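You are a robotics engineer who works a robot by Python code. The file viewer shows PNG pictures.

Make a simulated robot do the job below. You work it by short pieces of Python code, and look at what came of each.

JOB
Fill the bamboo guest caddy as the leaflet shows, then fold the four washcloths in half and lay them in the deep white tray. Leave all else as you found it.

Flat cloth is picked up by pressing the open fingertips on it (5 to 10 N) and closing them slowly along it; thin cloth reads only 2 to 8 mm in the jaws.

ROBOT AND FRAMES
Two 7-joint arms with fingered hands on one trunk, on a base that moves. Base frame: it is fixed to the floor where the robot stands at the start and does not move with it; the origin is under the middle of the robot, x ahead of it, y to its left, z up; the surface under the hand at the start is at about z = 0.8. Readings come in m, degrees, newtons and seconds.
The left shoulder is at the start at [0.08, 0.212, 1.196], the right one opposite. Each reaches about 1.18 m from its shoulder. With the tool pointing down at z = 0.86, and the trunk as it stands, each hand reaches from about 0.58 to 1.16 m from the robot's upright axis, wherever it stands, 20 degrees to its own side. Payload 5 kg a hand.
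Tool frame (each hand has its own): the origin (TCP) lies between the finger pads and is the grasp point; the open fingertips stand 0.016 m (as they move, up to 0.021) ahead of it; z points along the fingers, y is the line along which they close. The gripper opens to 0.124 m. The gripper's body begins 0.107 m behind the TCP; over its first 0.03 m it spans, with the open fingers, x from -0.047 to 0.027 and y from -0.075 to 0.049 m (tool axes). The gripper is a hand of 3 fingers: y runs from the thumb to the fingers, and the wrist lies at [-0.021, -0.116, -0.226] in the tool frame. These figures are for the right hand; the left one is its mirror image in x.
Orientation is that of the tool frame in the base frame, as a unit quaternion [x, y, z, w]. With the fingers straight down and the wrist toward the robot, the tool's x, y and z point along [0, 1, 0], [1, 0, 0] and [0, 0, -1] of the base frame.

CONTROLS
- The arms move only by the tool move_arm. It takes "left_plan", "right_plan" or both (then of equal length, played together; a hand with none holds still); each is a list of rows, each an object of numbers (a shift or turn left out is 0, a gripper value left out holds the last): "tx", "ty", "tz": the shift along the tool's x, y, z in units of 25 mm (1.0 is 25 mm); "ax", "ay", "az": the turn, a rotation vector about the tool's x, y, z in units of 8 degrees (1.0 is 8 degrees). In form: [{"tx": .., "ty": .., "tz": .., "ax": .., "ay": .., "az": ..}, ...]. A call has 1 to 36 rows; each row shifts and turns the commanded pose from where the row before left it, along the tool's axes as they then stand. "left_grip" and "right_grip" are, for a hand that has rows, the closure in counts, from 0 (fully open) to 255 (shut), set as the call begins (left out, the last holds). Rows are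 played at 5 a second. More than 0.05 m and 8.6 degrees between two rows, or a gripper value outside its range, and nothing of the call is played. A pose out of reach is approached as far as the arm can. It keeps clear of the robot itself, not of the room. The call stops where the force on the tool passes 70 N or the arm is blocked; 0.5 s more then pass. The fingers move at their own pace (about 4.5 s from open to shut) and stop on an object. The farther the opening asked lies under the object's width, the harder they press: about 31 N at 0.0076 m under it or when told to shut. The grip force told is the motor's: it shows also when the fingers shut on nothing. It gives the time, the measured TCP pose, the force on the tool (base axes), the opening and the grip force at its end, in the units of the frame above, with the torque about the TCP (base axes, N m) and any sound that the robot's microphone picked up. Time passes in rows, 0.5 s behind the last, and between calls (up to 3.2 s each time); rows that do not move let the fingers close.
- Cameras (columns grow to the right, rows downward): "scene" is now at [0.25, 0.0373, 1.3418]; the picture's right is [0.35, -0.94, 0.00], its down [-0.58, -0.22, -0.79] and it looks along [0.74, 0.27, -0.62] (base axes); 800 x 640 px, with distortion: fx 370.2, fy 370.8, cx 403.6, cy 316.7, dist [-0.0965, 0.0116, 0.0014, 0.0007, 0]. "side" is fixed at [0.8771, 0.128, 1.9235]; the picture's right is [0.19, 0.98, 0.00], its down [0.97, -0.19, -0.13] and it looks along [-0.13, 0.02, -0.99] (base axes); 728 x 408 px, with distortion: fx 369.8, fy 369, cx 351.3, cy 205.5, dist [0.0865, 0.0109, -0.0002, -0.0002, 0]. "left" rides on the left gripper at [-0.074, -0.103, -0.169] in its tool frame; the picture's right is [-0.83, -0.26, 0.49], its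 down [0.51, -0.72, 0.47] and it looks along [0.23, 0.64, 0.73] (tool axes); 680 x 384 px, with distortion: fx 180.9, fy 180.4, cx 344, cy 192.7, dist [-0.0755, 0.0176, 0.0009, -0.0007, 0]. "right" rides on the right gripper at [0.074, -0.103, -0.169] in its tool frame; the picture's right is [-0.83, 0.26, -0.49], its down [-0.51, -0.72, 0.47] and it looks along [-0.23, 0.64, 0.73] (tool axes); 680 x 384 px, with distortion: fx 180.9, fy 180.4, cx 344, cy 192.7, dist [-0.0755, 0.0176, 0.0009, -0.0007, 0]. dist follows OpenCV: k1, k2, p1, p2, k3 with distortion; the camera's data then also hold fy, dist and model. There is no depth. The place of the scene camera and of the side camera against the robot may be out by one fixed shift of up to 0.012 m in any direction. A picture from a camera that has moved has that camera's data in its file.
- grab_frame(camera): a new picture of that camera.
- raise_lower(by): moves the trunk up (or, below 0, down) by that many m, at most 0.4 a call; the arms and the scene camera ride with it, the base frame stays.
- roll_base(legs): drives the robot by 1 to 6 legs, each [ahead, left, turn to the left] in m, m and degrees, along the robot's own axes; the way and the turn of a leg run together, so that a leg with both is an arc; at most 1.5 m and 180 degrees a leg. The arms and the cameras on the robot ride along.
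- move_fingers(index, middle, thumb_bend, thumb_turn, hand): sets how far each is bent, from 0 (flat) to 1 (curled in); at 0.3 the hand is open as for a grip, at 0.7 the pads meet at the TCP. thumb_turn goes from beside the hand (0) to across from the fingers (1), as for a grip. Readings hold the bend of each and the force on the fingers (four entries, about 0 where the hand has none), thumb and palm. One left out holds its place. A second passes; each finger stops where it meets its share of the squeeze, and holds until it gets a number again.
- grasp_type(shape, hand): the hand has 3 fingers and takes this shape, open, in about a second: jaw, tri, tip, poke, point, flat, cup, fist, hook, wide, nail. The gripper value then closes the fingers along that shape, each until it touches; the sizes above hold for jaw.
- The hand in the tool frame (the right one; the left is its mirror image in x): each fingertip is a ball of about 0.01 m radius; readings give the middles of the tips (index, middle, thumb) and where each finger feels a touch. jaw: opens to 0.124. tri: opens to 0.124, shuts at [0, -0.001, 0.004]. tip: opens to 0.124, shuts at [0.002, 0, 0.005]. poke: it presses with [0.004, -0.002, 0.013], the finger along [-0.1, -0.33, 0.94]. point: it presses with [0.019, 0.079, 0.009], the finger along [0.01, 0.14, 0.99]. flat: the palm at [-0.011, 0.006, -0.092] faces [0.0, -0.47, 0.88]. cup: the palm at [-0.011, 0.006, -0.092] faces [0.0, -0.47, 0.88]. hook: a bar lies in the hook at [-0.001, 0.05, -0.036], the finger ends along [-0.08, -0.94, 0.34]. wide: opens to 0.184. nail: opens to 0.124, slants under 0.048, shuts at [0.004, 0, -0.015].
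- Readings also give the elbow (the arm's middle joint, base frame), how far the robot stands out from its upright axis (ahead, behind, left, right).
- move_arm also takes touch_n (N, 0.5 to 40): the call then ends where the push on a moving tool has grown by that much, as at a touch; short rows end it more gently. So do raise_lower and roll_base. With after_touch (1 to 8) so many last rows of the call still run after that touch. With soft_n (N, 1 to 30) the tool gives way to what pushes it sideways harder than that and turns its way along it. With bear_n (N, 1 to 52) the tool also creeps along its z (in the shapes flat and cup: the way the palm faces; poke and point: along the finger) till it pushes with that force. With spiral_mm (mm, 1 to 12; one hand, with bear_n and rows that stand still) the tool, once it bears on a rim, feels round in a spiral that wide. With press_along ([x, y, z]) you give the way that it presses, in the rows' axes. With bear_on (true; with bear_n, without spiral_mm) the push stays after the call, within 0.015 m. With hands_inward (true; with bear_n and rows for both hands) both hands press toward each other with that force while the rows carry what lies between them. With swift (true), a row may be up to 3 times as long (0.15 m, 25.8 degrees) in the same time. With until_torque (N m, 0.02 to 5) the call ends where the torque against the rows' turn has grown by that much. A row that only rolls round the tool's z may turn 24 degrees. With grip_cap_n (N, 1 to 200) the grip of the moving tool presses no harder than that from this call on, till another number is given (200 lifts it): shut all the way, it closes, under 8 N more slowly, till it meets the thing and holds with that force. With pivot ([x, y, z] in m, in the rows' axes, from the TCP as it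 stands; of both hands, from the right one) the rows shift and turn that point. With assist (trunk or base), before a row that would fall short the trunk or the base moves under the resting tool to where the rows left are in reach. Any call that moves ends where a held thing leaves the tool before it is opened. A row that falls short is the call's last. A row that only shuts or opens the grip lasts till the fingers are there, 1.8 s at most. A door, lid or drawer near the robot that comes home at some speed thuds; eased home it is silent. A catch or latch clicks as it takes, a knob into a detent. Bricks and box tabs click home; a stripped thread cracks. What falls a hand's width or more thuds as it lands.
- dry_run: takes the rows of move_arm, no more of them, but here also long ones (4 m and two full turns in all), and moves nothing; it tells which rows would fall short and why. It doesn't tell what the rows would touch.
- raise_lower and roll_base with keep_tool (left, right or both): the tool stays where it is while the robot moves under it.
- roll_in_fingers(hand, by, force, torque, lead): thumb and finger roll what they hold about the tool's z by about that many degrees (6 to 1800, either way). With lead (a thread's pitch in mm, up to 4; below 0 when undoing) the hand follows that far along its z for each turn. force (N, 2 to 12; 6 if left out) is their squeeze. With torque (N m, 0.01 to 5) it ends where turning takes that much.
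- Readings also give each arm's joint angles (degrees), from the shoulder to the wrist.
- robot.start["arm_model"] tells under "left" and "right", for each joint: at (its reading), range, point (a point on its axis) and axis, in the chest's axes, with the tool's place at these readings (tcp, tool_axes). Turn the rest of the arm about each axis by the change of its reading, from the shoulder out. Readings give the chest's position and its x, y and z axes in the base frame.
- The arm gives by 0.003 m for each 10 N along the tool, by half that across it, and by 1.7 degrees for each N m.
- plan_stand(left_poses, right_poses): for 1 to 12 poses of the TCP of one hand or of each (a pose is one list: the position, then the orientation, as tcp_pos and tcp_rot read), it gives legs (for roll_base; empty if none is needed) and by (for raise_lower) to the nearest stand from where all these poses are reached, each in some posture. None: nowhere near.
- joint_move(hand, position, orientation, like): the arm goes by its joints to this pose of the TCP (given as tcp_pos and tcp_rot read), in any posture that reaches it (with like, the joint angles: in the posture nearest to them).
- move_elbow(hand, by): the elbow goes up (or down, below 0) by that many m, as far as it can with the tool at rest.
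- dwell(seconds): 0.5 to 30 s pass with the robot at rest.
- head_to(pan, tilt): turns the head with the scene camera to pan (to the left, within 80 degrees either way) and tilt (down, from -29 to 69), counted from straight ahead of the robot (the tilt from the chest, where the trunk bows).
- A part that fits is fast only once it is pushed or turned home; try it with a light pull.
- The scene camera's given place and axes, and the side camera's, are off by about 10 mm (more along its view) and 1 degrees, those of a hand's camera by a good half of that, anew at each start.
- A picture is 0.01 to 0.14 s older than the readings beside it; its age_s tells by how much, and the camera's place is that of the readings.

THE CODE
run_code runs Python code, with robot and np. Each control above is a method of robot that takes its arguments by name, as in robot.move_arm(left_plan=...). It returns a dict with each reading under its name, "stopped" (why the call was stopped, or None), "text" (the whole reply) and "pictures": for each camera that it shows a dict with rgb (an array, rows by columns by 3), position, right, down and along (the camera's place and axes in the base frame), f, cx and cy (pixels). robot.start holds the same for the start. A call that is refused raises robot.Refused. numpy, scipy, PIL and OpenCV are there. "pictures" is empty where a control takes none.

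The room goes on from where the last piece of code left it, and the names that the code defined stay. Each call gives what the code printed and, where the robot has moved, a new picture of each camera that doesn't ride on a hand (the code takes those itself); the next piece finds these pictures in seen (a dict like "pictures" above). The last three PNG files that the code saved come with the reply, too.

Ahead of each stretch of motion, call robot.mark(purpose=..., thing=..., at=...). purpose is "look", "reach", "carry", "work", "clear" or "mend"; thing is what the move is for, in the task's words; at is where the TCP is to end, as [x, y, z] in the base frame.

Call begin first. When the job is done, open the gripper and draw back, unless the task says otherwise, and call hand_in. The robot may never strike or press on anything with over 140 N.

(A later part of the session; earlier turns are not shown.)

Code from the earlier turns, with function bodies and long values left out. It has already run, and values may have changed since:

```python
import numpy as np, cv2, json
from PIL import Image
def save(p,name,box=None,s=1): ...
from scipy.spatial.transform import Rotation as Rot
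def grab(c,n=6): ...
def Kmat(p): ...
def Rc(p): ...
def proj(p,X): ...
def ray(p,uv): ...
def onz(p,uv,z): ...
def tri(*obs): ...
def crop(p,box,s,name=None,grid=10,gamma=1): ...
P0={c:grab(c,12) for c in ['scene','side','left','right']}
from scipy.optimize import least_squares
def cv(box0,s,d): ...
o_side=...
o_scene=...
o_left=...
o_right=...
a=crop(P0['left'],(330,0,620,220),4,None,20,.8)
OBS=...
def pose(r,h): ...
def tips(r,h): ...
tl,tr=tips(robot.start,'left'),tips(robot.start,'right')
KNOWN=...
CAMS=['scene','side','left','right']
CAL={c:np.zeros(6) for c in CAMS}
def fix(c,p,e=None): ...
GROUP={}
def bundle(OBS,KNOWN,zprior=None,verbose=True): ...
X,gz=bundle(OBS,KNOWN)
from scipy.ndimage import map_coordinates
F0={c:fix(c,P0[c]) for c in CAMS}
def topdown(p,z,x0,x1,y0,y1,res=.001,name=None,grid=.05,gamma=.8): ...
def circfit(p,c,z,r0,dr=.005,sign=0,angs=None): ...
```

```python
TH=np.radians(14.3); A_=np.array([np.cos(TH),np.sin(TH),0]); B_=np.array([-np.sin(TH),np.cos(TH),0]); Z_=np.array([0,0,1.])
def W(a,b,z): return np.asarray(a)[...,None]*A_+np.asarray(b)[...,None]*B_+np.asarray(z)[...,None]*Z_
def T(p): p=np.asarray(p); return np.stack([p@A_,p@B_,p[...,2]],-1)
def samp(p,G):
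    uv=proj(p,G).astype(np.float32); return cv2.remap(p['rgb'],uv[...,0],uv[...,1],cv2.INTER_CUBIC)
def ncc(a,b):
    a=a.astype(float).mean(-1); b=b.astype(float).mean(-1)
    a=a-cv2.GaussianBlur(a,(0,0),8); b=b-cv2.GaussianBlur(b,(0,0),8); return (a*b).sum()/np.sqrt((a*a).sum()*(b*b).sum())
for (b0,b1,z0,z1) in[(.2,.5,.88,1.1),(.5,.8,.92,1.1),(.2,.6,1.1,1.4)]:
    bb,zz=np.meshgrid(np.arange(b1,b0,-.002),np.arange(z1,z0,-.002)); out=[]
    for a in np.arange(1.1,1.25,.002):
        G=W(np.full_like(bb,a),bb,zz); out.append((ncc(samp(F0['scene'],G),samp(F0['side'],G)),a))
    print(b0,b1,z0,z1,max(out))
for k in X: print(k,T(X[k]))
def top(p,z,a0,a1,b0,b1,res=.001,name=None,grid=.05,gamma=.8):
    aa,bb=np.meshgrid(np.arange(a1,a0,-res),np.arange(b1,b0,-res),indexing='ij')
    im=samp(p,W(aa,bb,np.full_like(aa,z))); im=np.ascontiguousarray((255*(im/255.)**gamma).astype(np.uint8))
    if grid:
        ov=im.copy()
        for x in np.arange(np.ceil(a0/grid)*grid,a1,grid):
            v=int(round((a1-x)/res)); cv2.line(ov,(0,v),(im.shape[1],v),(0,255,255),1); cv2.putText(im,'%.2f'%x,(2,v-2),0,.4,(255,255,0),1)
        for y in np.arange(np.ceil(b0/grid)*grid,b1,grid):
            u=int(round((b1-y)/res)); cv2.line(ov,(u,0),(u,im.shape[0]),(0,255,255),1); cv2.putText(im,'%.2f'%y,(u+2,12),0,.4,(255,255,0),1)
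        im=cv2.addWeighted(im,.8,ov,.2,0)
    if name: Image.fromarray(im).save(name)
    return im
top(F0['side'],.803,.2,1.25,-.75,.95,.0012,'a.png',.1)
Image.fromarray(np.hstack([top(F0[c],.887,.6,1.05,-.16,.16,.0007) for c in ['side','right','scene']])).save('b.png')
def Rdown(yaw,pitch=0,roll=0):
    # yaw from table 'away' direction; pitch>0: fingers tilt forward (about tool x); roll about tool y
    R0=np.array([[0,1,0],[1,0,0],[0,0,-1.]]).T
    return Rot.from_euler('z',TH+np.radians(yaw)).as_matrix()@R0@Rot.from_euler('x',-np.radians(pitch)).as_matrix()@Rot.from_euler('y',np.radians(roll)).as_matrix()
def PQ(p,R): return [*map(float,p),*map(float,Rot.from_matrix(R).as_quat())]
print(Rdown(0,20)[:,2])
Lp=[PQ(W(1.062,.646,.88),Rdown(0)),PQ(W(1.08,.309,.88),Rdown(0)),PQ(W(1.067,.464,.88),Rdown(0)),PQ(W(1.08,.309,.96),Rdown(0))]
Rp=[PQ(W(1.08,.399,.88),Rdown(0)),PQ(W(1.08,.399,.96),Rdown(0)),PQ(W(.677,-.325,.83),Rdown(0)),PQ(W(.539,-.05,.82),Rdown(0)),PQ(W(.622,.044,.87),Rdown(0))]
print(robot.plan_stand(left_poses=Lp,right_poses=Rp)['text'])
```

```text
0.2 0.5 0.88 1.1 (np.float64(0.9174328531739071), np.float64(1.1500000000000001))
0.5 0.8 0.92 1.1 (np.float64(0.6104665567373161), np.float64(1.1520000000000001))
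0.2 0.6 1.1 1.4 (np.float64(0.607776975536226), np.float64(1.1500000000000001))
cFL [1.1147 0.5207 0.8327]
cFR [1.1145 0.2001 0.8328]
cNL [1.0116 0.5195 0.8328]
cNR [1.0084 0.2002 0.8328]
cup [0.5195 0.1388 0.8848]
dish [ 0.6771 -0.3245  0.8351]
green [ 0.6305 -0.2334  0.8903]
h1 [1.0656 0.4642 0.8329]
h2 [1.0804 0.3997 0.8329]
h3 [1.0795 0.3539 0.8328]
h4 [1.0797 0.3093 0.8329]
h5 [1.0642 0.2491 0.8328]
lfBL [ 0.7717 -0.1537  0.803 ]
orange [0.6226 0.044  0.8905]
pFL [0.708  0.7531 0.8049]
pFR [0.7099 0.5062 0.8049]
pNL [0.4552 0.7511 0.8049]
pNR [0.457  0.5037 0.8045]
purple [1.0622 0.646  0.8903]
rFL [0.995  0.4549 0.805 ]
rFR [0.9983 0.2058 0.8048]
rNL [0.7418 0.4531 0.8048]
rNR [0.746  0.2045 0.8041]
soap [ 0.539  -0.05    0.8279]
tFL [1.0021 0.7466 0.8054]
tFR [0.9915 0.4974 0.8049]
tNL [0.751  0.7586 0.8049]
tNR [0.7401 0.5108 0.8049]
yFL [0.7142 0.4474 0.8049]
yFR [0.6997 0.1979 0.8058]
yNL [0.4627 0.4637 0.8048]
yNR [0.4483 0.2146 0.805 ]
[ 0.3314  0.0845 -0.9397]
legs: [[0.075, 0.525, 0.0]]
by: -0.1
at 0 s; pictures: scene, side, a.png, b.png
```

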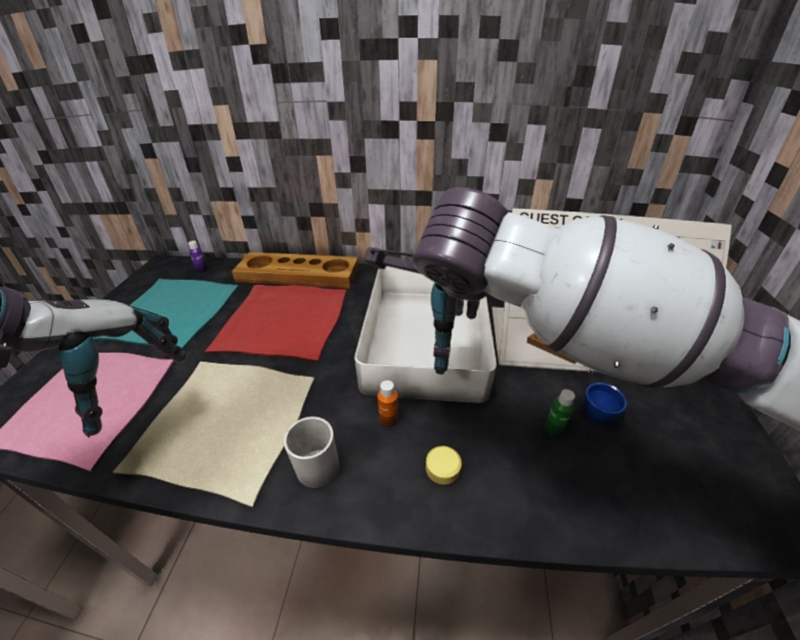

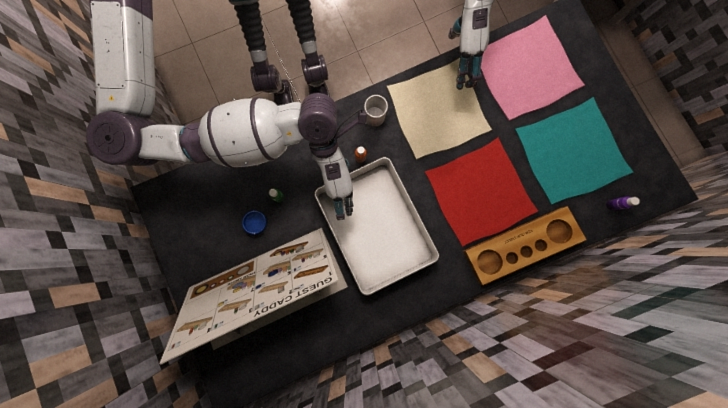

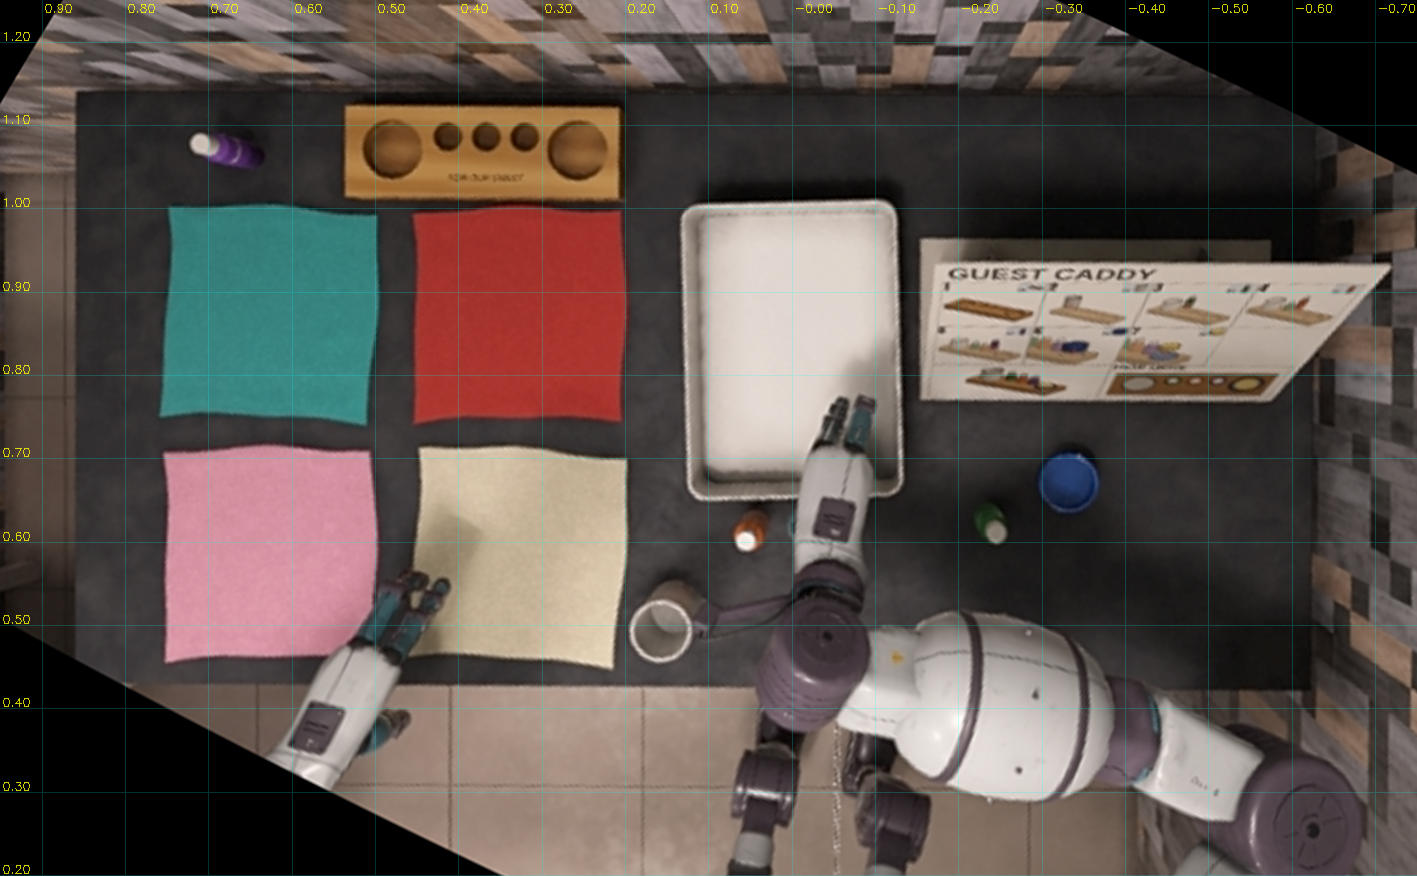

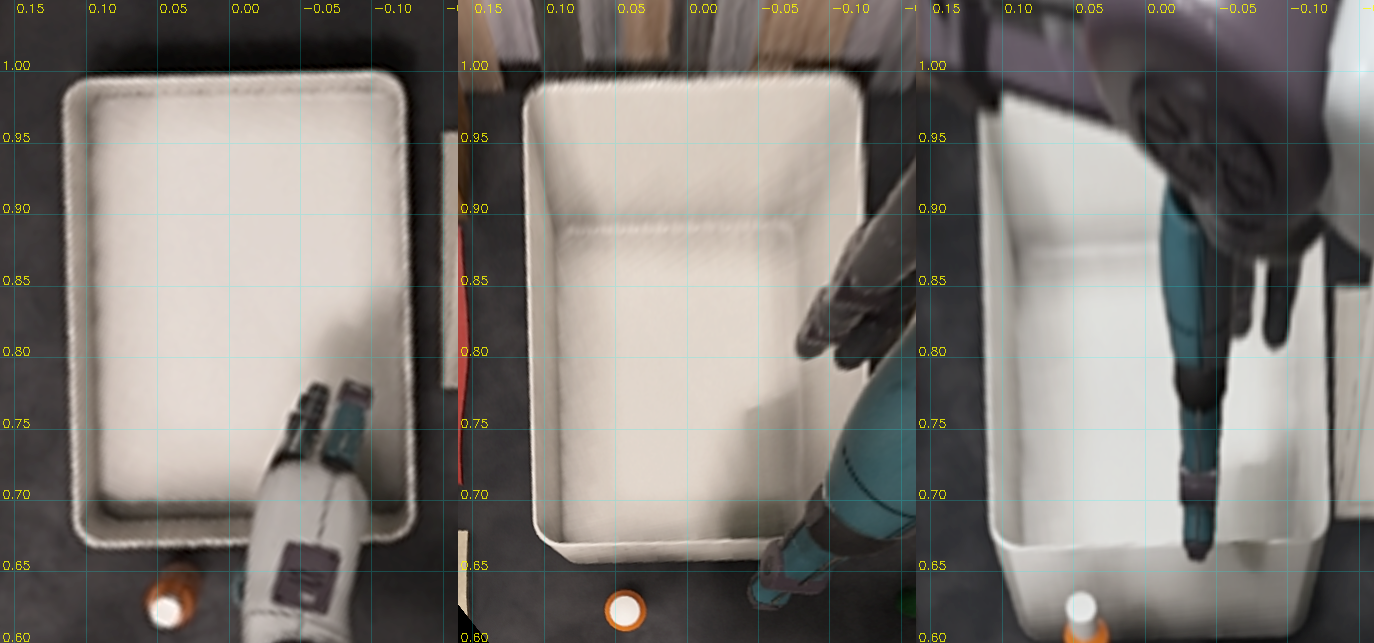

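```python
AM=robot.start['arm_model']
def rv(axis,ang):
    x,y,z=axis/np.linalg.norm(axis); K=np.array([[0,-z,y],[z,0,-x],[-y,x,0]]); return np.eye(3)+np.sin(ang)*K+(1-np.cos(ang))*K@K
def fkc(h,q):
    m=AM[h]; R=np.eye(3); t=np.zeros(3); pts=[]; axs=[]
    for i in range(7):
        p=np.array(m['point'][i]); a=np.array(m['axis'][i]); pts.append(R@p+t); axs.append(R@a)
        Ri=rv(a,np.radians(q[i]-m['at'][i])); t=R@(p-Ri@p)+t; R=R@Ri
    return R@np.array(m['tcp'])+t,R@np.array(m['tool_axes']).T,np.array(pts),np.array(axs)
def chest(r): return np.array(r['chest position']),np.array(r['chest axes']).T
def fk(h,q,C):
    p,R,pts,_=fkc(h,q); return C[0]+C[1]@p,C[1]@R,C[0]+pts@C[1].T
def ik(h,p,R,C,q0,it=60,mid=0.0):
    pc=C[1].T@(np.array(p)-C[0]); Rc_=C[1].T@R; q=np.array(q0,float); rg=np.array(AM[h]['range'])
    for _ in range(it):
        pp,RR,pts,axs=fkc(h,q)
        e=np.r_[pc-pp,.3*Rot.from_matrix(Rc_@RR.T).as_rotvec()]
        J=np.vstack([np.cross(axs,pp-pts).T,.3*axs.T])
        u=(q-rg.mean(1))/((rg[:,1]-rg[:,0])/2)
        Ji=J.T@np.linalg.inv(J@J.T+1e-4*np.eye(6))
        dq=Ji@e+(np.eye(7)-Ji@J)@(-mid*u**5)
        dq*=min(1,.3/max(1e-9,np.abs(dq).max()))
        q=np.clip(q+np.degrees(dq),rg[:,0]+1,rg[:,1]-1)
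        if np.linalg.norm(e)<1e-4 and mid==0: break
    return q,np.linalg.norm(e)
C0=chest(robot.start)
def stand(a,b,hd,C=C0):
    Rz=Rot.from_euler('z',TH+np.radians(hd)).as_matrix(); return W(a,b,0)+Rz@C[0],Rz@C[1]
qL=robot.start['left_joint angles'];qR=robot.start['right_joint angles']
print(fk('left',qL,C0)); print(fk('right',qR,C0))
tests=dict(Lcup=('left',.52,.139,.87),Lh1=('left',1.066,.464,.875),Lpur=('left',1.062,.646,.87),Lh4=('left',1.08,.309,.87),Rgreen=('right',.63,-.233,.87),Rh2=('right',1.08,.4,.87),Ror=('right',.622,.044,.87),Rdish=('right',.677,-.325,.825),Rsoap=('right',.539,-.05,.82),Rh5=('right',1.064,.249,.83),Rcup=('right',.52,.139,.87),Rh1=('right',1.066,.464,.875))
for st in [(0.0,.3,0),(.08,.3,0),(.12,.35,0),(.12,.45,-14.3),(.1,.4,-5)]:
    C=stand(*st); print(st)
    for k,(h,a,b,z) in tests.items():
        o=[]
        for yaw in(-45,0,45):
            q,e=ik(h,W(a,b,z),Rdown(yaw),C,[30,35,50 if h=='left' else -50,100,40 if h=='left' else 40,-80,40],mid=.15)
            o.append('%s %s'%('ok ' if e<.002 else '%3d'%(e*1000),np.round(q).astype(int)))
        print('  ',k,*o)
```

```text
(array([0.412 , 0.4978, 0.9541]), array([[ 0.0047,  0.9999, -0.0027],
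       [ 1.    , -0.0047,  0.0036],
       [ 0.0037, -0.0027, -0.9999]]), array([[ 0.08  ,  0.128 ,  1.1961],
       [ 0.08  ,  0.2117,  1.1961],
       [ 0.0239,  0.3211,  1.1222],
       [-0.0777,  0.5963,  0.9565],
       [ 0.0517,  0.5936,  1.0236],
       [ 0.297 ,  0.5189,  1.1799],
       [ 0.3299,  0.5189,  1.136 ]]))
(array([0.6944, 0.122 , 0.9336]), array([[-0.0093,  0.9999,  0.0033],
       [ 1.    ,  0.0093,  0.0007],
       [ 0.0007,  0.0033, -1.    ]]), array([[ 0.08  , -0.1279,  1.1961],
       [ 0.0799, -0.2117,  1.1961],
       [ 0.2111, -0.2587,  1.162 ],
       [ 0.5303, -0.335 ,  1.0861],
       [ 0.5696, -0.1958,  1.1047],
       [ 0.5781,  0.0994,  1.1587],
       [ 0.6113,  0.0997,  1.1149]]))
(0.0, 0.3, 0)
   Lcup ok  [ 87  21 -72 127  38 -86  47] ok  [  41  -17  -44  125  -32 -112   24]  86 [  36  -22  -43  114  -67 -114   48]
   Lh1   2 [111   5 -31   8  60 -63 -53] ok  [ 97  12 -39  46  30 -66  18] ok  [101   3 -38  34   4 -81  63]
   Lpur  32 [113  14 -28   3  63 -67 -67] ok  [ 96  21 -30  42  35 -64   3] ok  [ 98  14 -30  38   5 -77  52]
   Lh4  24 [105   0 -43  23  60 -61 -35] ok  [104  -1 -46  29  28 -61  25]  28 [112 -16 -34   3  -3 -69  71]
   Rgreen ok  [ 50  79 -26 119  42 -82  81] ok  [ 25  97 -14 114  66 -38  38] ok  [ 36  80  -9 100 103 -58 -41]
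   Rh2  63 [112 -22 -50   3   9 -72  77]  19 [113 -17 -56   3  37 -50  26]  52 [112 -13 -47   3  66 -53 -38]
   Ror ok  [ 102   58  -84  130   43 -105  112] ok  [ 68  63 -45 132  41 -80  57] ok  [ 62  65 -35 123  72 -64   0]
   Rdish ok  [ 47  75 -23 104  40 -73  70] ok  [ 33  76  -7  97  69 -51  11] ok  [ 50  70 -15  80 100 -69 -54]
   Rsoap ok  [  61   70  -49  138   30 -101  102] ok  [ 29  80 -18 137  38 -62  59] ok  [ 35  86 -23 126  81 -40  -9]
   Rh5   3 [107  -9 -52  15  13 -72  72] ok  [ 99   6 -52  39  33 -61  28]  14 [108  -1 -43   8  68 -57 -47]
   Rcup ok  [ 119   46 -106  141   53 -109  140]  28 [ 77  59 -62 143  33 -93  75] ok  [ 62  63 -41 139  59 -68  19]
   Rh1 102 [112 -22 -51   3   9 -75  80]  27 [113 -21 -56   3  34 -51  31]  56 [112 -17 -49   3  64 -52 -33]
(0.08, 0.3, 0)
   Lcup ok  [ 85  20 -77 136  34 -93  55] ok  [  27  -21  -50  132  -45 -109   17]  86 [  24  -22  -51  121  -75 -114   47]
   Lh1 ok  [ 94  22 -41  56  64 -71 -28] ok  [ 89  21 -41  70  31 -76  28] ok  [ 90  10 -37  63   3 -96  65]
   Lpur ok  [ 94  29 -34  47  70 -74 -45] ok  [ 86  31 -32  67  38 -72  13] ok  [ 86  22 -30  65   7 -90  55]
   Lh4 ok  [ 97  10 -46  50  59 -66 -21] ok  [ 94  10 -49  61  27 -74  36] ok  [ 97  -2 -47  47   7 -93  75]
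   Rgreen ok  [ 30 102 -22 129  45 -66 100] ok  [ 36 112 -37 123  57 -23  54] ok  [ 65  99 -54 110 120 -41 -49]
   Rh2 ok  [107 -13 -64  27  22 -86  83] ok  [101   2 -62  51  32 -71  45] ok  [102   2 -55  42  61 -61 -16]
   Ror ok  [ 103   62  -88  141   43 -108  119] ok  [ 59  69 -40 142  39 -81  63] ok  [ 51  73 -29 133  71 -58   5]
   Rdish ok  [ 24  96 -18 114  45 -58  89] ok  [ 21 108 -27 106  77 -15  30] ok  [ 42  91 -31  91 125 -48 -63]
   Rsoap  47 [  44   75  -39  143   27 -101  106]  32 [ 22 102 -27 143  23 -49  85] ok  [ 25 106 -30 135  75 -17   2]
   Rh5 ok  [ 96   7 -58  55  17 -92  81] ok  [ 92  16 -53  66  30 -71  39] ok  [ 94  16 -49  54  62 -64 -21]
   Rcup  68 [ 118   45 -108  143   54 -114  150] 139 [ 69  63 -60 143  29 -97  79]  71 [ 52  70 -36 143  54 -66  25]
   Rh1  62 [109 -22 -61  16  19 -83  83] ok  [103  -3 -66  47  33 -70  49] ok  [103  -2 -58  40  61 -60 -11]
(0.12, 0.35, 0)
   Lcup ok  [  80   10  -77  134   28 -100   55]  16 [  23  -22  -57  129  -51 -108   21] 112 [  19  -22  -57  117  -80 -114   51]
   Lh1 ok  [ 91  24 -44  68  63 -71 -18] ok  [ 88  22 -45  78  30 -79  35] ok  [  86    8  -37   71    1 -102   67]
   Lpur ok  [ 89  34 -38  63  71 -73 -33] ok  [ 83  33 -36  78  37 -75  22] ok  [ 82  22 -31  75   7 -97  59]
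   Lh4 ok  [ 95  11 -50  60  57 -67 -11] ok  [ 93   9 -53  68  26 -78  43] ok  [ 95  -2 -50  54   7 -99  79]
   Rgreen ok  [ 45 109 -42 129  44 -56 100] ok  [ 36 120 -45 122  53 -11  58] ok  [ 83 103 -73 108 125 -44 -58]
   Rh2 ok  [102   1 -66  53  24 -97  87] ok  [ 97  11 -60  67  31 -76  47] ok  [ 97  12 -54  59  60 -65 -10]
   Ror  26 [  84   71  -70  143   38 -108  112]  29 [ 35  81 -20 143  40 -70  64] ok  [ 35  91 -21 136  78 -41   2]
   Rdish ok  [ 34 105 -36 113  46 -47  93] ok  [ 11 121 -35 104  61   5  54] ok  [ 67  95 -60  89 133 -49 -72]
   Rsoap  81 [ 17  97 -21 143  28 -84 119]  35 [ 40 110 -52 143  14 -39  91] ok  [ 19 122 -38 135  55   4  22]
   Rh5 ok  [ 93  15 -58  69  19 -97  82] ok  [ 88  23 -52  77  32 -74  40] ok  [ 90  24 -48  66  63 -66 -18]
   Rcup 134 [ 113   57 -107  143   46 -114  144] 215 [ 36  77 -31 143  27 -86  76] 121 [ 32  92 -24 143  54 -45  28]
   Rh1 ok  [104  -5 -70  48  26 -97  91] ok  [ 99   6 -64  65  32 -77  52] ok  [ 98   8 -57  59  58 -64  -4]
(0.12, 0.45, -14.3)
   Lcup ok  [  79   10  -73  129   24 -105   60]  28 [  32  -22  -52  122  -53 -113   33] 157 [  28  -22  -48  110  -80 -114   59]
   Lh1 ok  [ 84  35 -38  78  59 -72  -7] ok  [ 82  32 -40  86  28 -85  44] ok  [  78    8  -18   77  -17 -107   61]
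   Lpur ok  [ 77  47 -30  78  69 -72 -20] ok  [ 74  46 -30  90  36 -79  34] ok  [  74   30  -22   86    4 -105   64]
   Lh4 ok  [ 90  21 -44  68  51 -70  -2] ok  [ 89  17 -45  73  21 -84  48] ok  [  89    1  -32   59   -9 -105   76]
   Rgreen ok  [ 48  77 -23 114  45 -73  64] ok  [ 35  79  -9 106  77 -52   3] ok  [ 56  72 -21  90 103 -73 -56]
   Rh2 ok  [105 -10 -72  45  28 -88  82] ok  [100   0 -66  58  38 -69  39] ok  [102  -1 -59  45  69 -63 -23]
   Ror ok  [  84   64  -65  136   36 -100   94] ok  [ 56  69 -34 134  48 -71  41] ok  [ 59  69 -33 123  85 -63 -19]
   Rdish ok  [ 55  69 -25  97  44 -67  51] ok  [ 53  69 -19  86  78 -57 -13] ok  [ 71  62 -30  66 100 -80 -70]
   Rsoap ok  [ 38  77 -27 139  30 -85  86] ok  [ 22  98 -20 133  44 -36  52] ok  [ 36  89 -25 121 102 -42 -40]
   Rh5 ok  [ 97   4 -63  58  21 -88  75] ok  [ 93  12 -56  65  36 -68  29] ok  [ 96   9 -52  49  70 -65 -33]
   Rcup  87 [  98   60  -87  143   37 -110  116]  95 [ 51  71 -37 143  38 -78  56] ok  [ 50  74 -32 142  74 -58  -2]
   Rh1 ok  [107 -15 -75  42  31 -89  85] ok  [102  -3 -70  58  38 -70  45] ok  [102  -3 -63  48  68 -61 -17]
(0.1, 0.4, -5)
   Lcup ok  [ 84  10 -77 129  29 -99  58]  21 [  30  -22  -55  124  -49 -111   28] 139 [  25  -22  -53  112  -78 -114   55]
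   Lh1 ok  [ 90  25 -42  67  60 -71 -16] ok  [ 87  23 -43  76  28 -80  37] ok  [  86    8  -33   68   -3 -102   67]
   Lpur ok  [ 87  36 -36  65  69 -73 -30] ok  [ 82  35 -34  79  35 -76  25] ok  [ 82  22 -28  75   4 -98  60]
   Lh4 ok  [ 95  12 -48  56  55 -67 -10] ok  [ 94   9 -51  64  24 -78  44] ok  [ 97  -3 -47  48   5 -97  80]
   Rgreen ok  [ 31 102 -23 121  48 -57  89] ok  [ 31 111 -32 113  83 -18  22] ok  [ 56  94 -42  98 125 -51 -61]
   Rh2 ok  [104  -4 -66  46  24 -91  83] ok  [ 99   6 -61  60  34 -72  42] ok  [100   6 -55  49  64 -64 -18]
   Ror ok  [  82   69  -64  140   37 -103  102] ok  [ 45  76 -25 139  45 -69  52] ok  [ 45  79 -24 128  83 -54 -11]
   Rdish ok  [  4  97   3 104  50 -50  78] ok  [ 27  95 -19  94  95 -30  -3] ok  [ 44  72 -10  77 105 -73 -65]
   Rsoap   3 [ 17  86 -12 143  30 -84 101] ok  [ 33 107 -39 139  27 -34  78] ok  [ 47 102 -47 127 106 -26 -37]
   Rh5 ok  [ 95  11 -58  61  18 -91  77] ok  [ 90  18 -52  69  33 -70  33] ok  [ 93  17 -48  55  66 -66 -27]
   Rcup 105 [ 104   61  -95  143   41 -113  128] 140 [ 44  75 -33 143  33 -80  67]  35 [ 40  83 -25 143  66 -51  11]
   Rh1 ok  [106  -9 -70  42  27 -92  86] ok  [100   2 -65  59  34 -73  47] ok  [101   3 -58  50  63 -63 -13]
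at 0 s; pictures: none, as the robot has not moved
```

```python
im=np.hstack([top(F0[c],0,-.6,1.3,-.7,1.7,.003,grid=.2) for c in ['side','scene']]); Image.fromarray(im).save('a.png')
def circ(c,r,z,n=90):
    t=np.linspace(0,2*np.pi,n); return np.c_[c[0]+r*np.cos(t),c[1]+r*np.sin(t),np.full(n,z)]
def overlay(p,center,half,s,curves=(),pts=(),gamma=.7):
    u,v=proj(p,center); H_,W_=p['rgb'].shape[:2]
    x0=int(u-half);y0=int(v-half)
    M=np.array([[s,0,-x0*s],[0,s,-y0*s]],float)
    im=cv2.warpAffine(p['rgb'],M,(int(2*half*s),int(2*half*s)),flags=cv2.INTER_CUBIC)
    im=np.ascontiguousarray((255*(im/255.)**gamma).astype(np.uint8))
    for C in curves:
        for q in (proj(p,C)-[x0,y0])*s: 
            if np.abs(q).max()<5000: cv2.circle(im,(int(round(q[0])),int(round(q[1]))),1,(0,255,0),-1)
    for C in pts:
        q=(proj(p,C)-[x0,y0])*s
        if np.abs(q).max()<5000: cv2.drawMarker(im,(int(round(q[0])),int(round(q[1]))),(255,0,255),0,10,1)
    return im
cupc=[.4708,.2639]; dishc=[.7363,-.1474]; gr=X['green']
ims=[overlay(F0['scene'],[*cupc,.845],45,5,[circ(cupc,.034,.885,40),circ(cupc,.034,.803,40)]),
overlay(F0['left'],[*cupc,.845],45,5,[circ(cupc,.034,.885,40),circ(cupc,.034,.803,40)]),
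overlay(F0['scene'],[*dishc,.82],30,7.5,[circ(dishc,.034,.835,40),circ(dishc,.034,.803,40)]),
overlay(F0['scene'],[*gr[:2],.845],30,7.5,[circ(gr,.0155,.803,20),circ(gr,.0155,.868,20),circ(gr,.0103,.89,20)]),
overlay(F0['left'],[*X['orange'][:2],.845],30,7.5,[circ(X['orange'],.0155,.803,20),circ(X['orange'],.0155,.868,20),circ(X['orange'],.0103,.89,20)]),
overlay(F0['right'],X['h5'],30,7.5,[circ([.9712,.5033],.035,.833,40),circ([.9712,.5033],.035,.813,40)])]
Image.fromarray(np.vstack([np.hstack(ims[:3]),np.hstack(ims[3:])])).save('b.png')
def sideview(p,pos,R,x=0,res=.0005):
    yy,zz=np.meshgrid(np.arange(-.16,.14,res),np.arange(-.26,.05,res)); G=pos+np.stack([np.full_like(yy,x),yy,zz],-1)@R.T
    im=np.ascontiguousarray((255*(samp(p,G)/255.)**.7).astype(np.uint8)); ov=im.copy()
    for y in np.arange(-.14,.14,.02): u=int(round((y+.16)/res)); cv2.line(ov,(u,0),(u,2000),(0,255,255),1); cv2.putText(im,'%d'%round(y*1000),(u,12),0,.35,(255,255,0),1)
    for z in np.arange(-.24,.05,.02): v=int(round((z+.26)/res)); cv2.line(ov,(0,v),(2000,v),(0,255,255),1); cv2.putText(im,'%d'%round(z*1000),(0,v),0,.35,(255,255,0),1)
    return cv2.addWeighted(im,.8,ov,.2,0)
Image.fromarray(sideview(F0['scene'],*pose(robot.start,'left'),x=-.009)).save('c.png')
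```

```text
at 0 s; pictures: a.png, b.png, c.png
```

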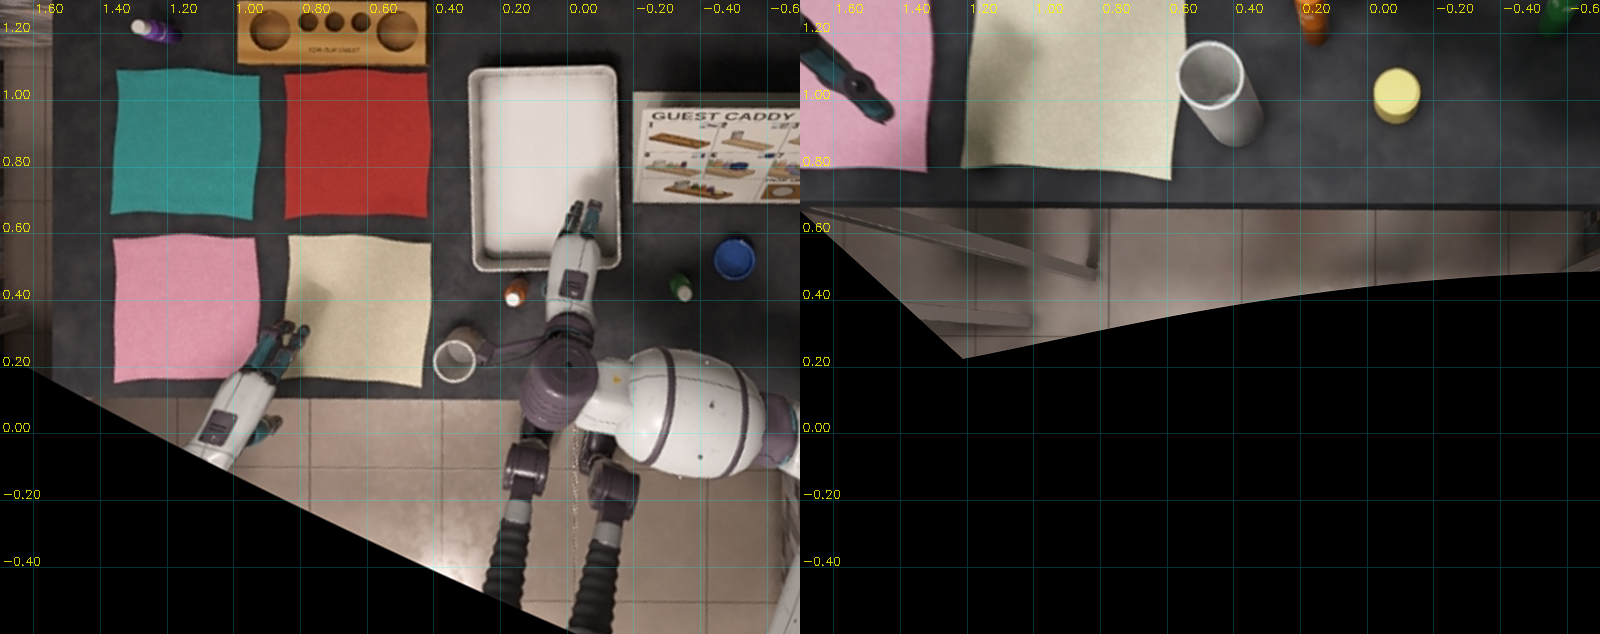

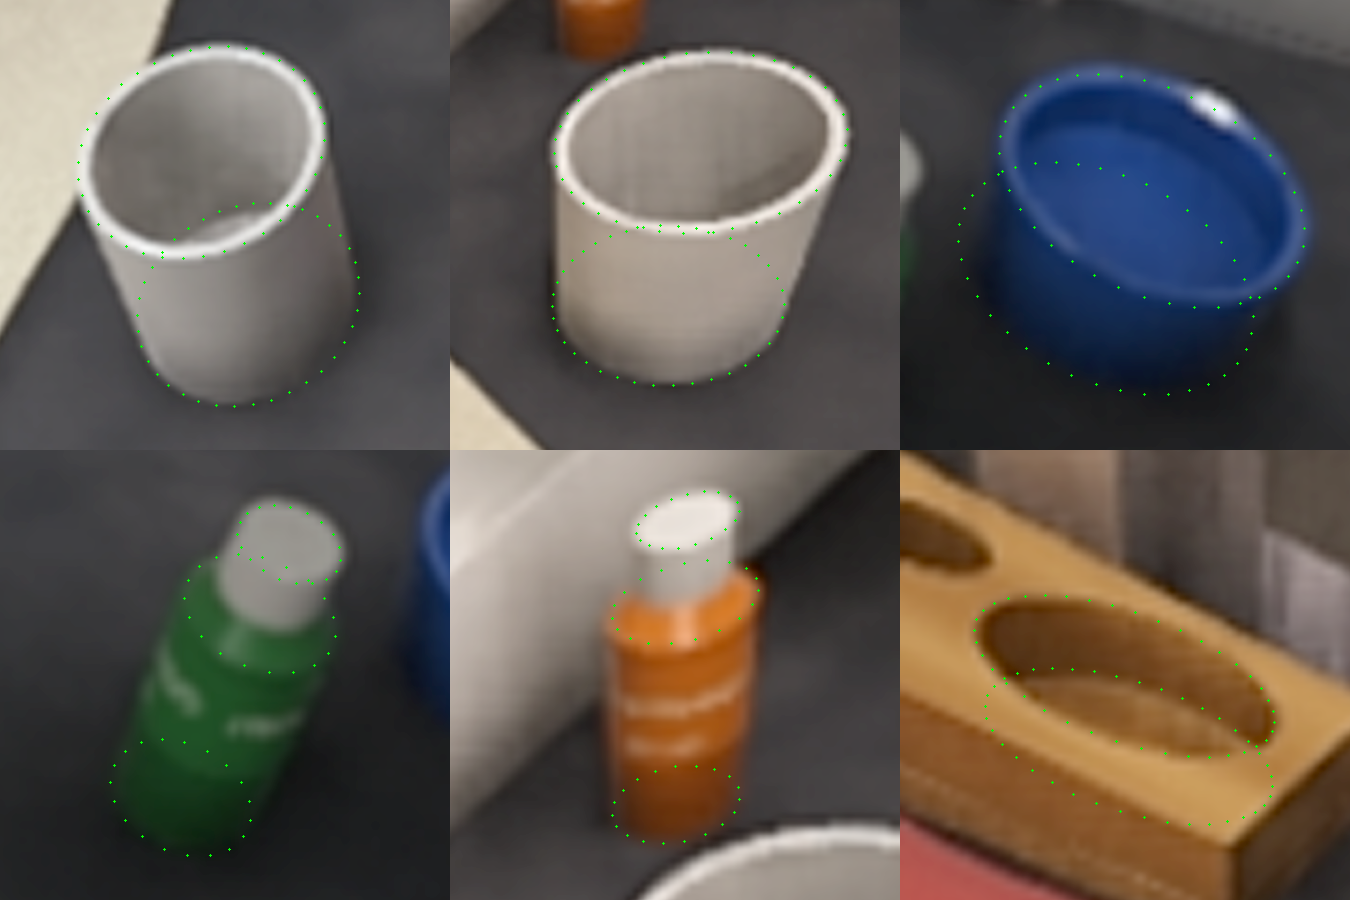

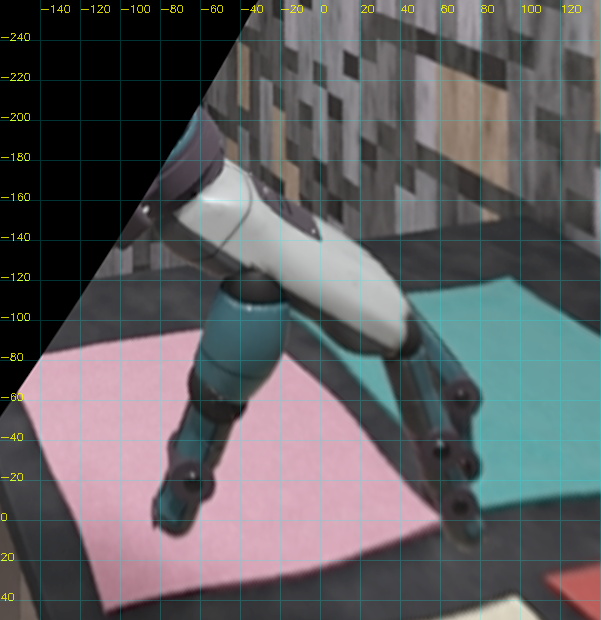

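```python
from scipy.interpolate import CubicSpline, PchipInterpolator
from scipy.spatial.transform import Slerp
LAST=robot.grab_frame(camera='scene')
print([k for k in LAST.keys()])
S=dict(robot.start)
def upd(r):
    for k,v in r.items():
        if k!='pictures': S[k]=v
    return r
def cur(h): return pose(S,h)
def show(r,hs=('left','right')):
    print('t',r.get('time'),'stopped:',r.get('stopped'))
    for h in hs:
        p,R=pose(r,h); d=Rot.from_matrix(Rdown(0).T@R)
        yaw=np.degrees(np.arctan2(R[:,1]@B_,R[:,1]@A_))
        print(h,'T',T(p),'yaw %.1f'%yaw,'z',T(R[:,2]).round(3),'F',T(np.array(r[h+'_force'])).round(1),'w',r[h+'_width'],'g',r[h+'_grasp_force'],'ff',r[h+'_finger forces'],'q',np.round(r[h+'_joint angles']).astype(int),'elb',T(np.array(r[h+'_elbow'])).round(2))
    known=('time','left_','right_','trunk','robot x','stands','chest','head')
    for l in r['text'].split('\n'):
        if not l.startswith(known) and l.strip(): print('  >',l)
def dense(wps,rad=.05):
    # polyline with rounded corners -> dense positions and rotations
    Ps=[np.array(w[0],float) for w in wps]; Rs=Rot.from_matrix([w[1] for w in wps]); n=len(Ps)
    L=[max(np.linalg.norm(Ps[i+1]-Ps[i]),(Rs[i].inv()*Rs[i+1]).magnitude()*.3,1e-6) for i in range(n-1)]
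    s=np.r_[0,np.cumsum(L)]; ss=np.linspace(0,s[-1],600)
    Q=Rs.as_quat()
    for i in range(1,n):
        if Q[i]@Q[i-1]<0: Q[i]*=-1
    V=np.c_[np.array(Ps),Q]; lin=lambda u:np.stack([np.interp(u,s,V[:,k]) for k in range(7)],-1)
    D=lin(ss)
    for i in range(1,n-1):
        r=min(wps[i][2] if len(wps[i])>2 else rad,L[i-1]*(.5 if i>1 else .95),L[i]*(.5 if i<n-2 else .95))
        if r<=0: continue
        m=(ss>s[i]-r)&(ss<s[i]+r); t=((ss[m]-s[i]+r)/(2*r))[:,None]
        D[m]=(1-t)**2*lin(s[i]-r)+2*t*(1-t)*V[i]+t**2*lin(s[i]+r)
    return D
def timeline(D,step,n=None,ease=True):
    R=Rot.from_quat(D[:,3:]); dl=np.maximum(np.linalg.norm(np.diff(D[:,:3],axis=0),axis=1),(R[:-1].inv()*R[1:]).magnitude()*.335)
    s=np.r_[0,np.cumsum(dl+1e-12)]
    def prof(n):
        if not ease: return np.ones(n)
        k=np.arange(n); return np.minimum(1,np.minimum((k+1)/2.5,(n-k)/3.2))
    if n is None:
        n=1
        while s[-1]*prof(n).max()/prof(n).sum()>step: n+=1
    u=np.r_[0,np.cumsum(prof(n))]; u=u/u[-1]*s[-1]
    E=np.stack([np.interp(u,s,D[:,k]) for k in range(7)],-1)
    return [(e[:3],Rot.from_quat(e[3:]).as_matrix()) for e in E]
def torows(ps):
    rows=[]
    for (p0,R0),(p1,R1) in zip(ps[:-1],ps[1:]):
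        t=R0.T@(p1-p0)/.025; w=np.degrees(Rot.from_matrix(R0.T@R1).as_rotvec())/8
        rows.append(dict(zip(('tx','ty','tz','ax','ay','az'),[round(float(v),5) for v in (*t,*w)])))
    return rows
def plan(left=None,right=None,step=.045,n=None,ease=True,rad=.05,hold=0):
    Ds={h:dense([cur(h)]+list(w),rad) for h,w in(('left',left),('right',right)) if w}
    if n is None: n=max(len(timeline(D,step,None,ease))-1 for D in Ds.values())
    return {h+'_plan':torows(timeline(D,step,n,ease))+[dict(tx=0.)]*hold for h,D in Ds.items()}
def dry(left=None,right=None,**k):
    pl=plan(left,right,**k); r=robot.dry_run(**pl); print('dry',len(list(pl.values())[0]),'rows:',r['text']); return r
def cnt(w): return int(np.clip(round(255*(1-w/.124)),0,255))
def go(left=None,right=None,lw=None,rw=None,step=.045,n=None,ease=True,rad=.05,hold=0,quiet=False,**kw):
    pl=plan(left,right,step,n,ease,rad,hold)
    if lw is not None: kw['left_grip']=cnt(lw)
    if rw is not None: kw['right_grip']=cnt(rw)
    r=upd(robot.move_arm(**pl,**kw))
    if not quiet: show(r,[h for h,w in(('left',left),('right',right)) if w])
    return r
def grip(h,w,n=1,quiet=False,**kw):
    r=upd(robot.move_arm(**{h+'_plan':[dict(tx=0.)]*n,h+'_grip':cnt(w)},**kw))
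    if not quiet: show(r,[h])
    return r
def mark(purpose,thing,at): robot.mark(purpose=purpose,thing=thing,at=[round(float(v),4) for v in at])
def G(c,n=4): 
    p=grab(c,n); q=fix(c,p); q['raw']=p; return q
Rcup=Rdown(-32); cupP=np.array([.4708,.2639,.862])-Rcup@[.003,0,0]
dry(left=[(cupP+[0,0,.085],Rcup),(cupP,Rcup)])
```

```text
['stopped', 'text', 'taken', 'pictures']
dry 9 rows: left hand would fall short: row 2, 3, 4, 5, 6 (row 2: joint 4 at its end (1 is at the shoulder); short by 0.007 m and 0.0 degrees; the last pose is in reach with the trunk moved by 0.1 m; with assist the robot looks for a place from which the rows are in reach)
left fingertips at the last pose, as now bent (base frame): [[0.535, 0.231, 0.858], [0.542, 0.255, 0.857], [0.401, 0.283, 0.86]]
at 0 s; pictures: scene, side
```

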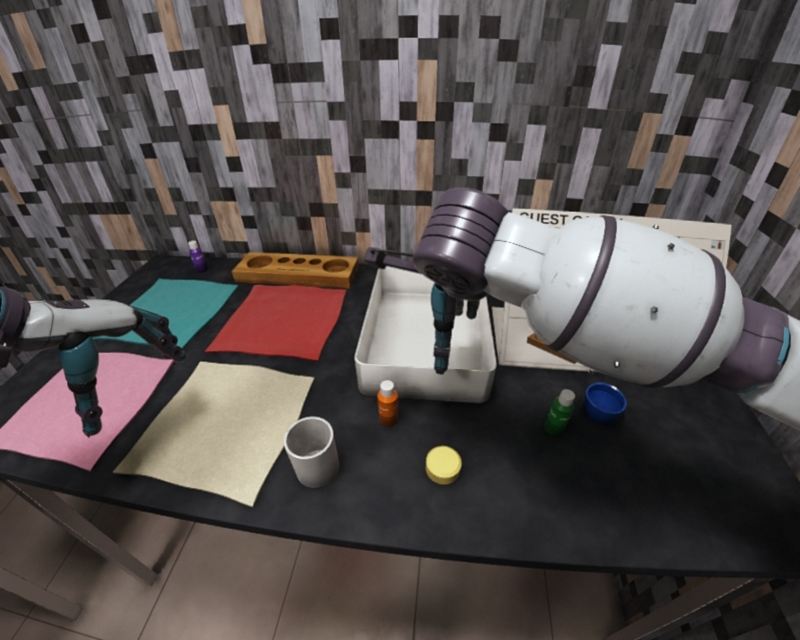

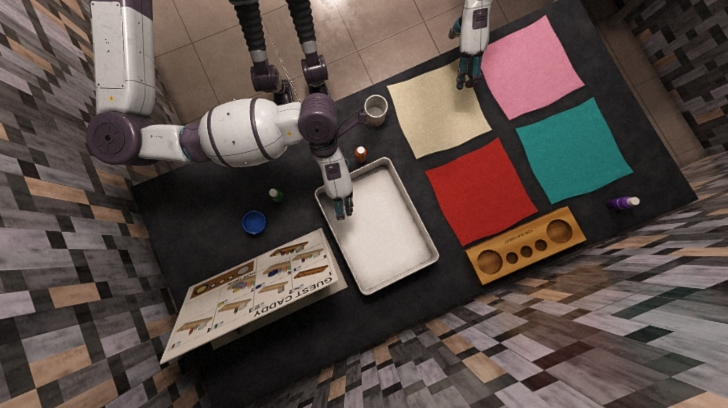

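```python
mark('look','room left of the table',S['left_tcp_pos'])
r=upd(robot.head_to(pan=68,tilt=32)); show(r)
p=G('scene'); crop(p,(0,0,800,640),1.6,'a.png',50,.7)
Plook=p
```

```text
t 1.6 stopped: None
left T [0.5219 0.3803 0.9535] yaw -14.6 z [-0.002  0.003 -1.   ] F [0. 0. 0.] w 0.1235 g 0.1 ff [0.0, 0.0, 0.1, 0.0, 0.1, 0.0] q [ -7  50  58 141  68 -86  14] elb [0.07 0.6  0.96]
right T [ 0.7031 -0.0532  0.9337] yaw -13.8 z [ 0.003 -0.001 -1.   ] F [ 0.1 -0.   0.1] w 0.1238 g 0.0 ff [0.1, 0.0, 0.0, 0.0, 0.0, 0.0] q [106  19 -79 110  42 -97  82] elb [ 0.43 -0.46  1.09]
at 2 s; pictures: scene, side, a.png
```

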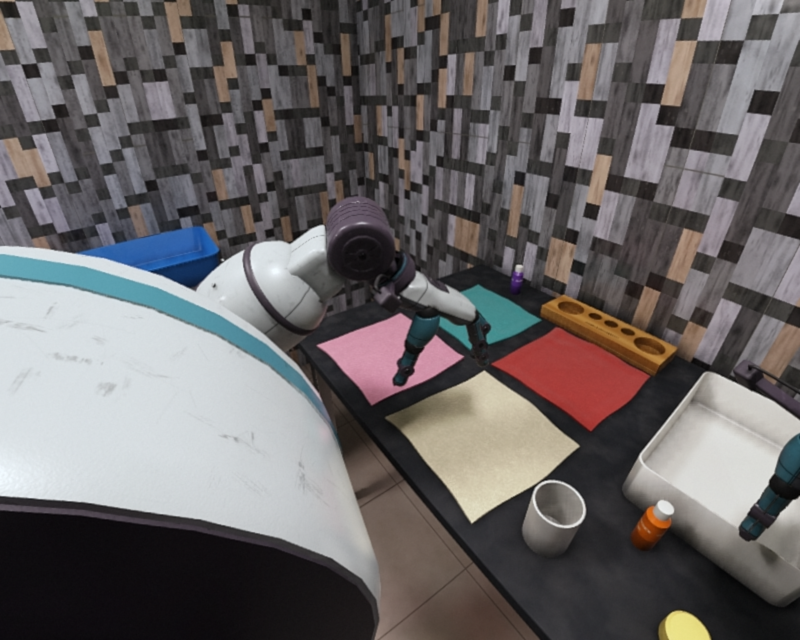

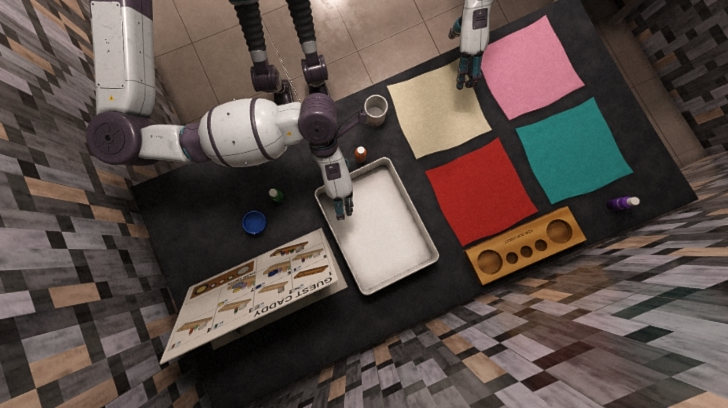

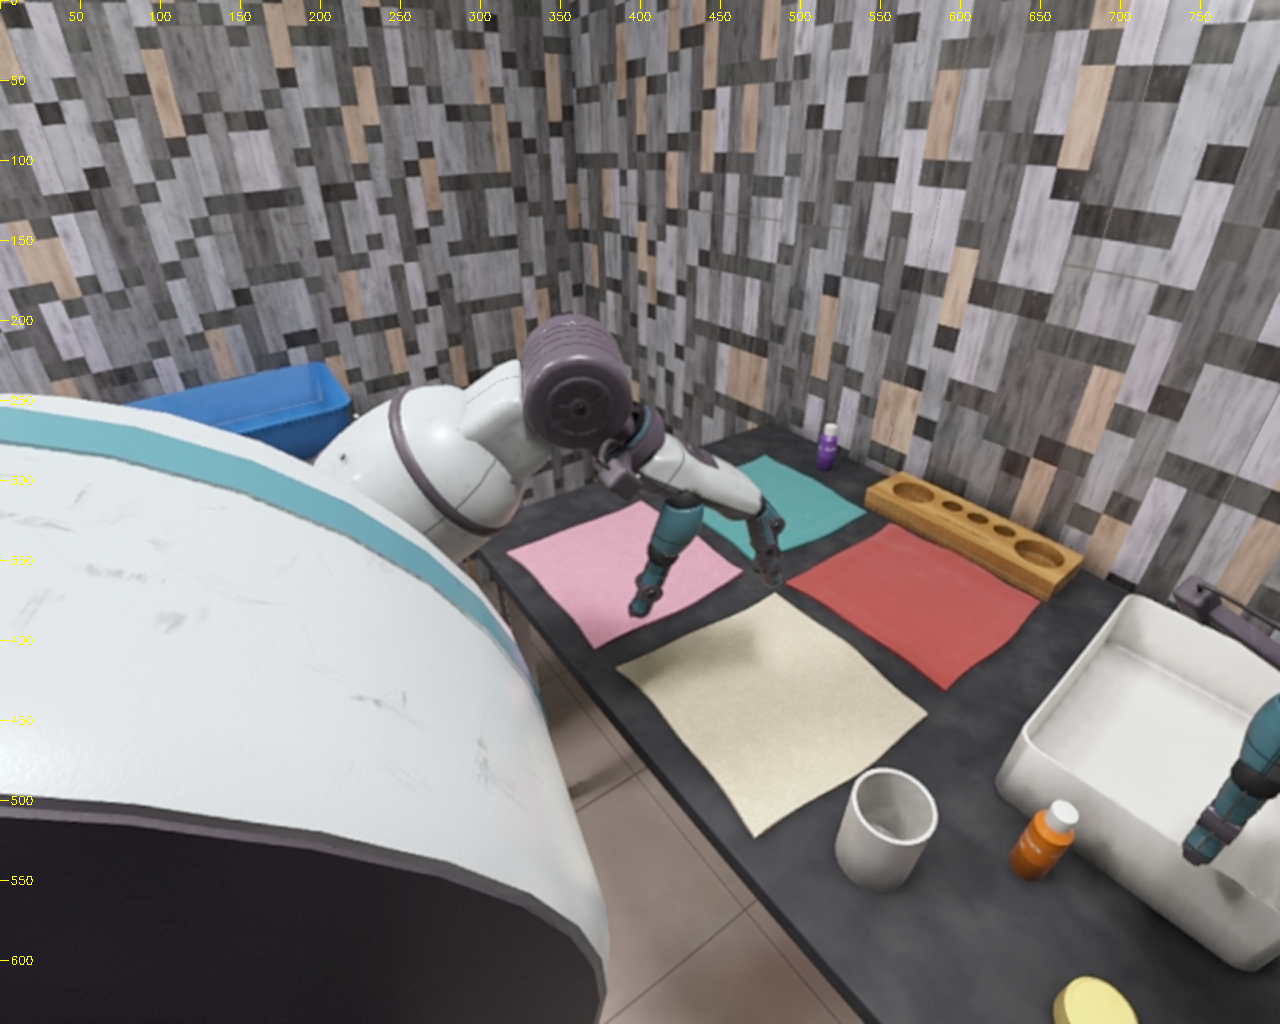

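```python
crop(Plook,(40,190,340,330),4,'a.png',20,.6)
for z in(.7,.8,.9,1.0):
    print(z,[T(onz(Plook,uv,z)).round(2) for uv in[(201,227),(219,254),(90,250),(185,270)]])
for k,uv in dict(yNR=(472,522),yFR=(579.5,446),rNR=(591,430),tFL=(478,285),yNL=(385.5,417)).items(): print(k,T(onz(Plook,uv,.805))-T(X[k]))
crop(F0['side'],(560,0,728,180),6,'b.png',20,.6)
crop(F0['scene'],(0,440,220,640),5,'c.png',20,.6)
def track(h,wps,C,q0,p0=None,mid=.02):
    ps=timeline(dense([p0 or fk(h,q0,C)[:2]]+wps),.045); q=q0; out=[]
    for p,R in ps:
        q,e=ik(h,p,R,C,q,it=8,mid=mid); out.append((q,e,fk(h,q,C)[2][3]))
    return out
for tgt in [(.66,.33,.97,-30),(.72,.3,.97,-30),(.75,.3,1.0,-30),(.7,.22,1.0,-40)]:
    o=track('left',[(W(*tgt[:3]),Rdown(tgt[3]))],C0,qL); print(tgt,o[-1][0].round(),max(e for _,e,_ in o),T(o[-1][2]))
```

```text
0.7 [array([0.44, 2.32, 0.7 ]), array([0.44, 1.82, 0.7 ]), array([-0.12,  2.36,  0.7 ]), array([0.27, 1.73, 0.7 ])]
0.8 [array([0.41, 1.97, 0.8 ]), array([0.4 , 1.55, 0.8 ]), array([-0.07,  2.  ,  0.8 ]), array([0.26, 1.47, 0.8 ])]
0.9 [array([0.37, 1.61, 0.9 ]), array([0.36, 1.27, 0.9 ]), array([-0.02,  1.64,  0.9 ]), array([0.25, 1.21, 0.9 ])]
1.0 [array([0.33, 1.25, 1.  ]), array([0.33, 0.99, 1.  ]), array([0.04, 1.27, 1.  ]), array([0.24, 0.94, 1.  ])]
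yNR [0.0068 0.0076 0.    ]
yFR [ 0.0045  0.0062 -0.0008]
rNR [0.0082 0.0068 0.0009]
tFL [ 0.0023  0.0029 -0.0004]
yNL [0.0049 0.0044 0.0002]
(0.66, 0.33, 0.97, -30) [  0.  74.  40. 125.  78. -69.   9.] 5.313198733251882e-06 [0.2136 0.6444 1.0845]
(0.72, 0.3, 0.97, -30) [  3.  88.  28. 118.  81. -56.  14.] 5.313198733251882e-06 [0.2761 0.6421 1.1831]
(0.75, 0.3, 1.0, -30) [  1.  94.  30. 114.  86. -53.  13.] 5.313198733251882e-06 [0.2993 0.633  1.2288]
(0.7, 0.22, 1.0, -40) [  1.  98.  29. 122.  88. -49.  13.] 5.313198733251882e-06 [0.3137 0.6245 1.2556]
at 2 s; pictures: a.png, b.png, c.png
```

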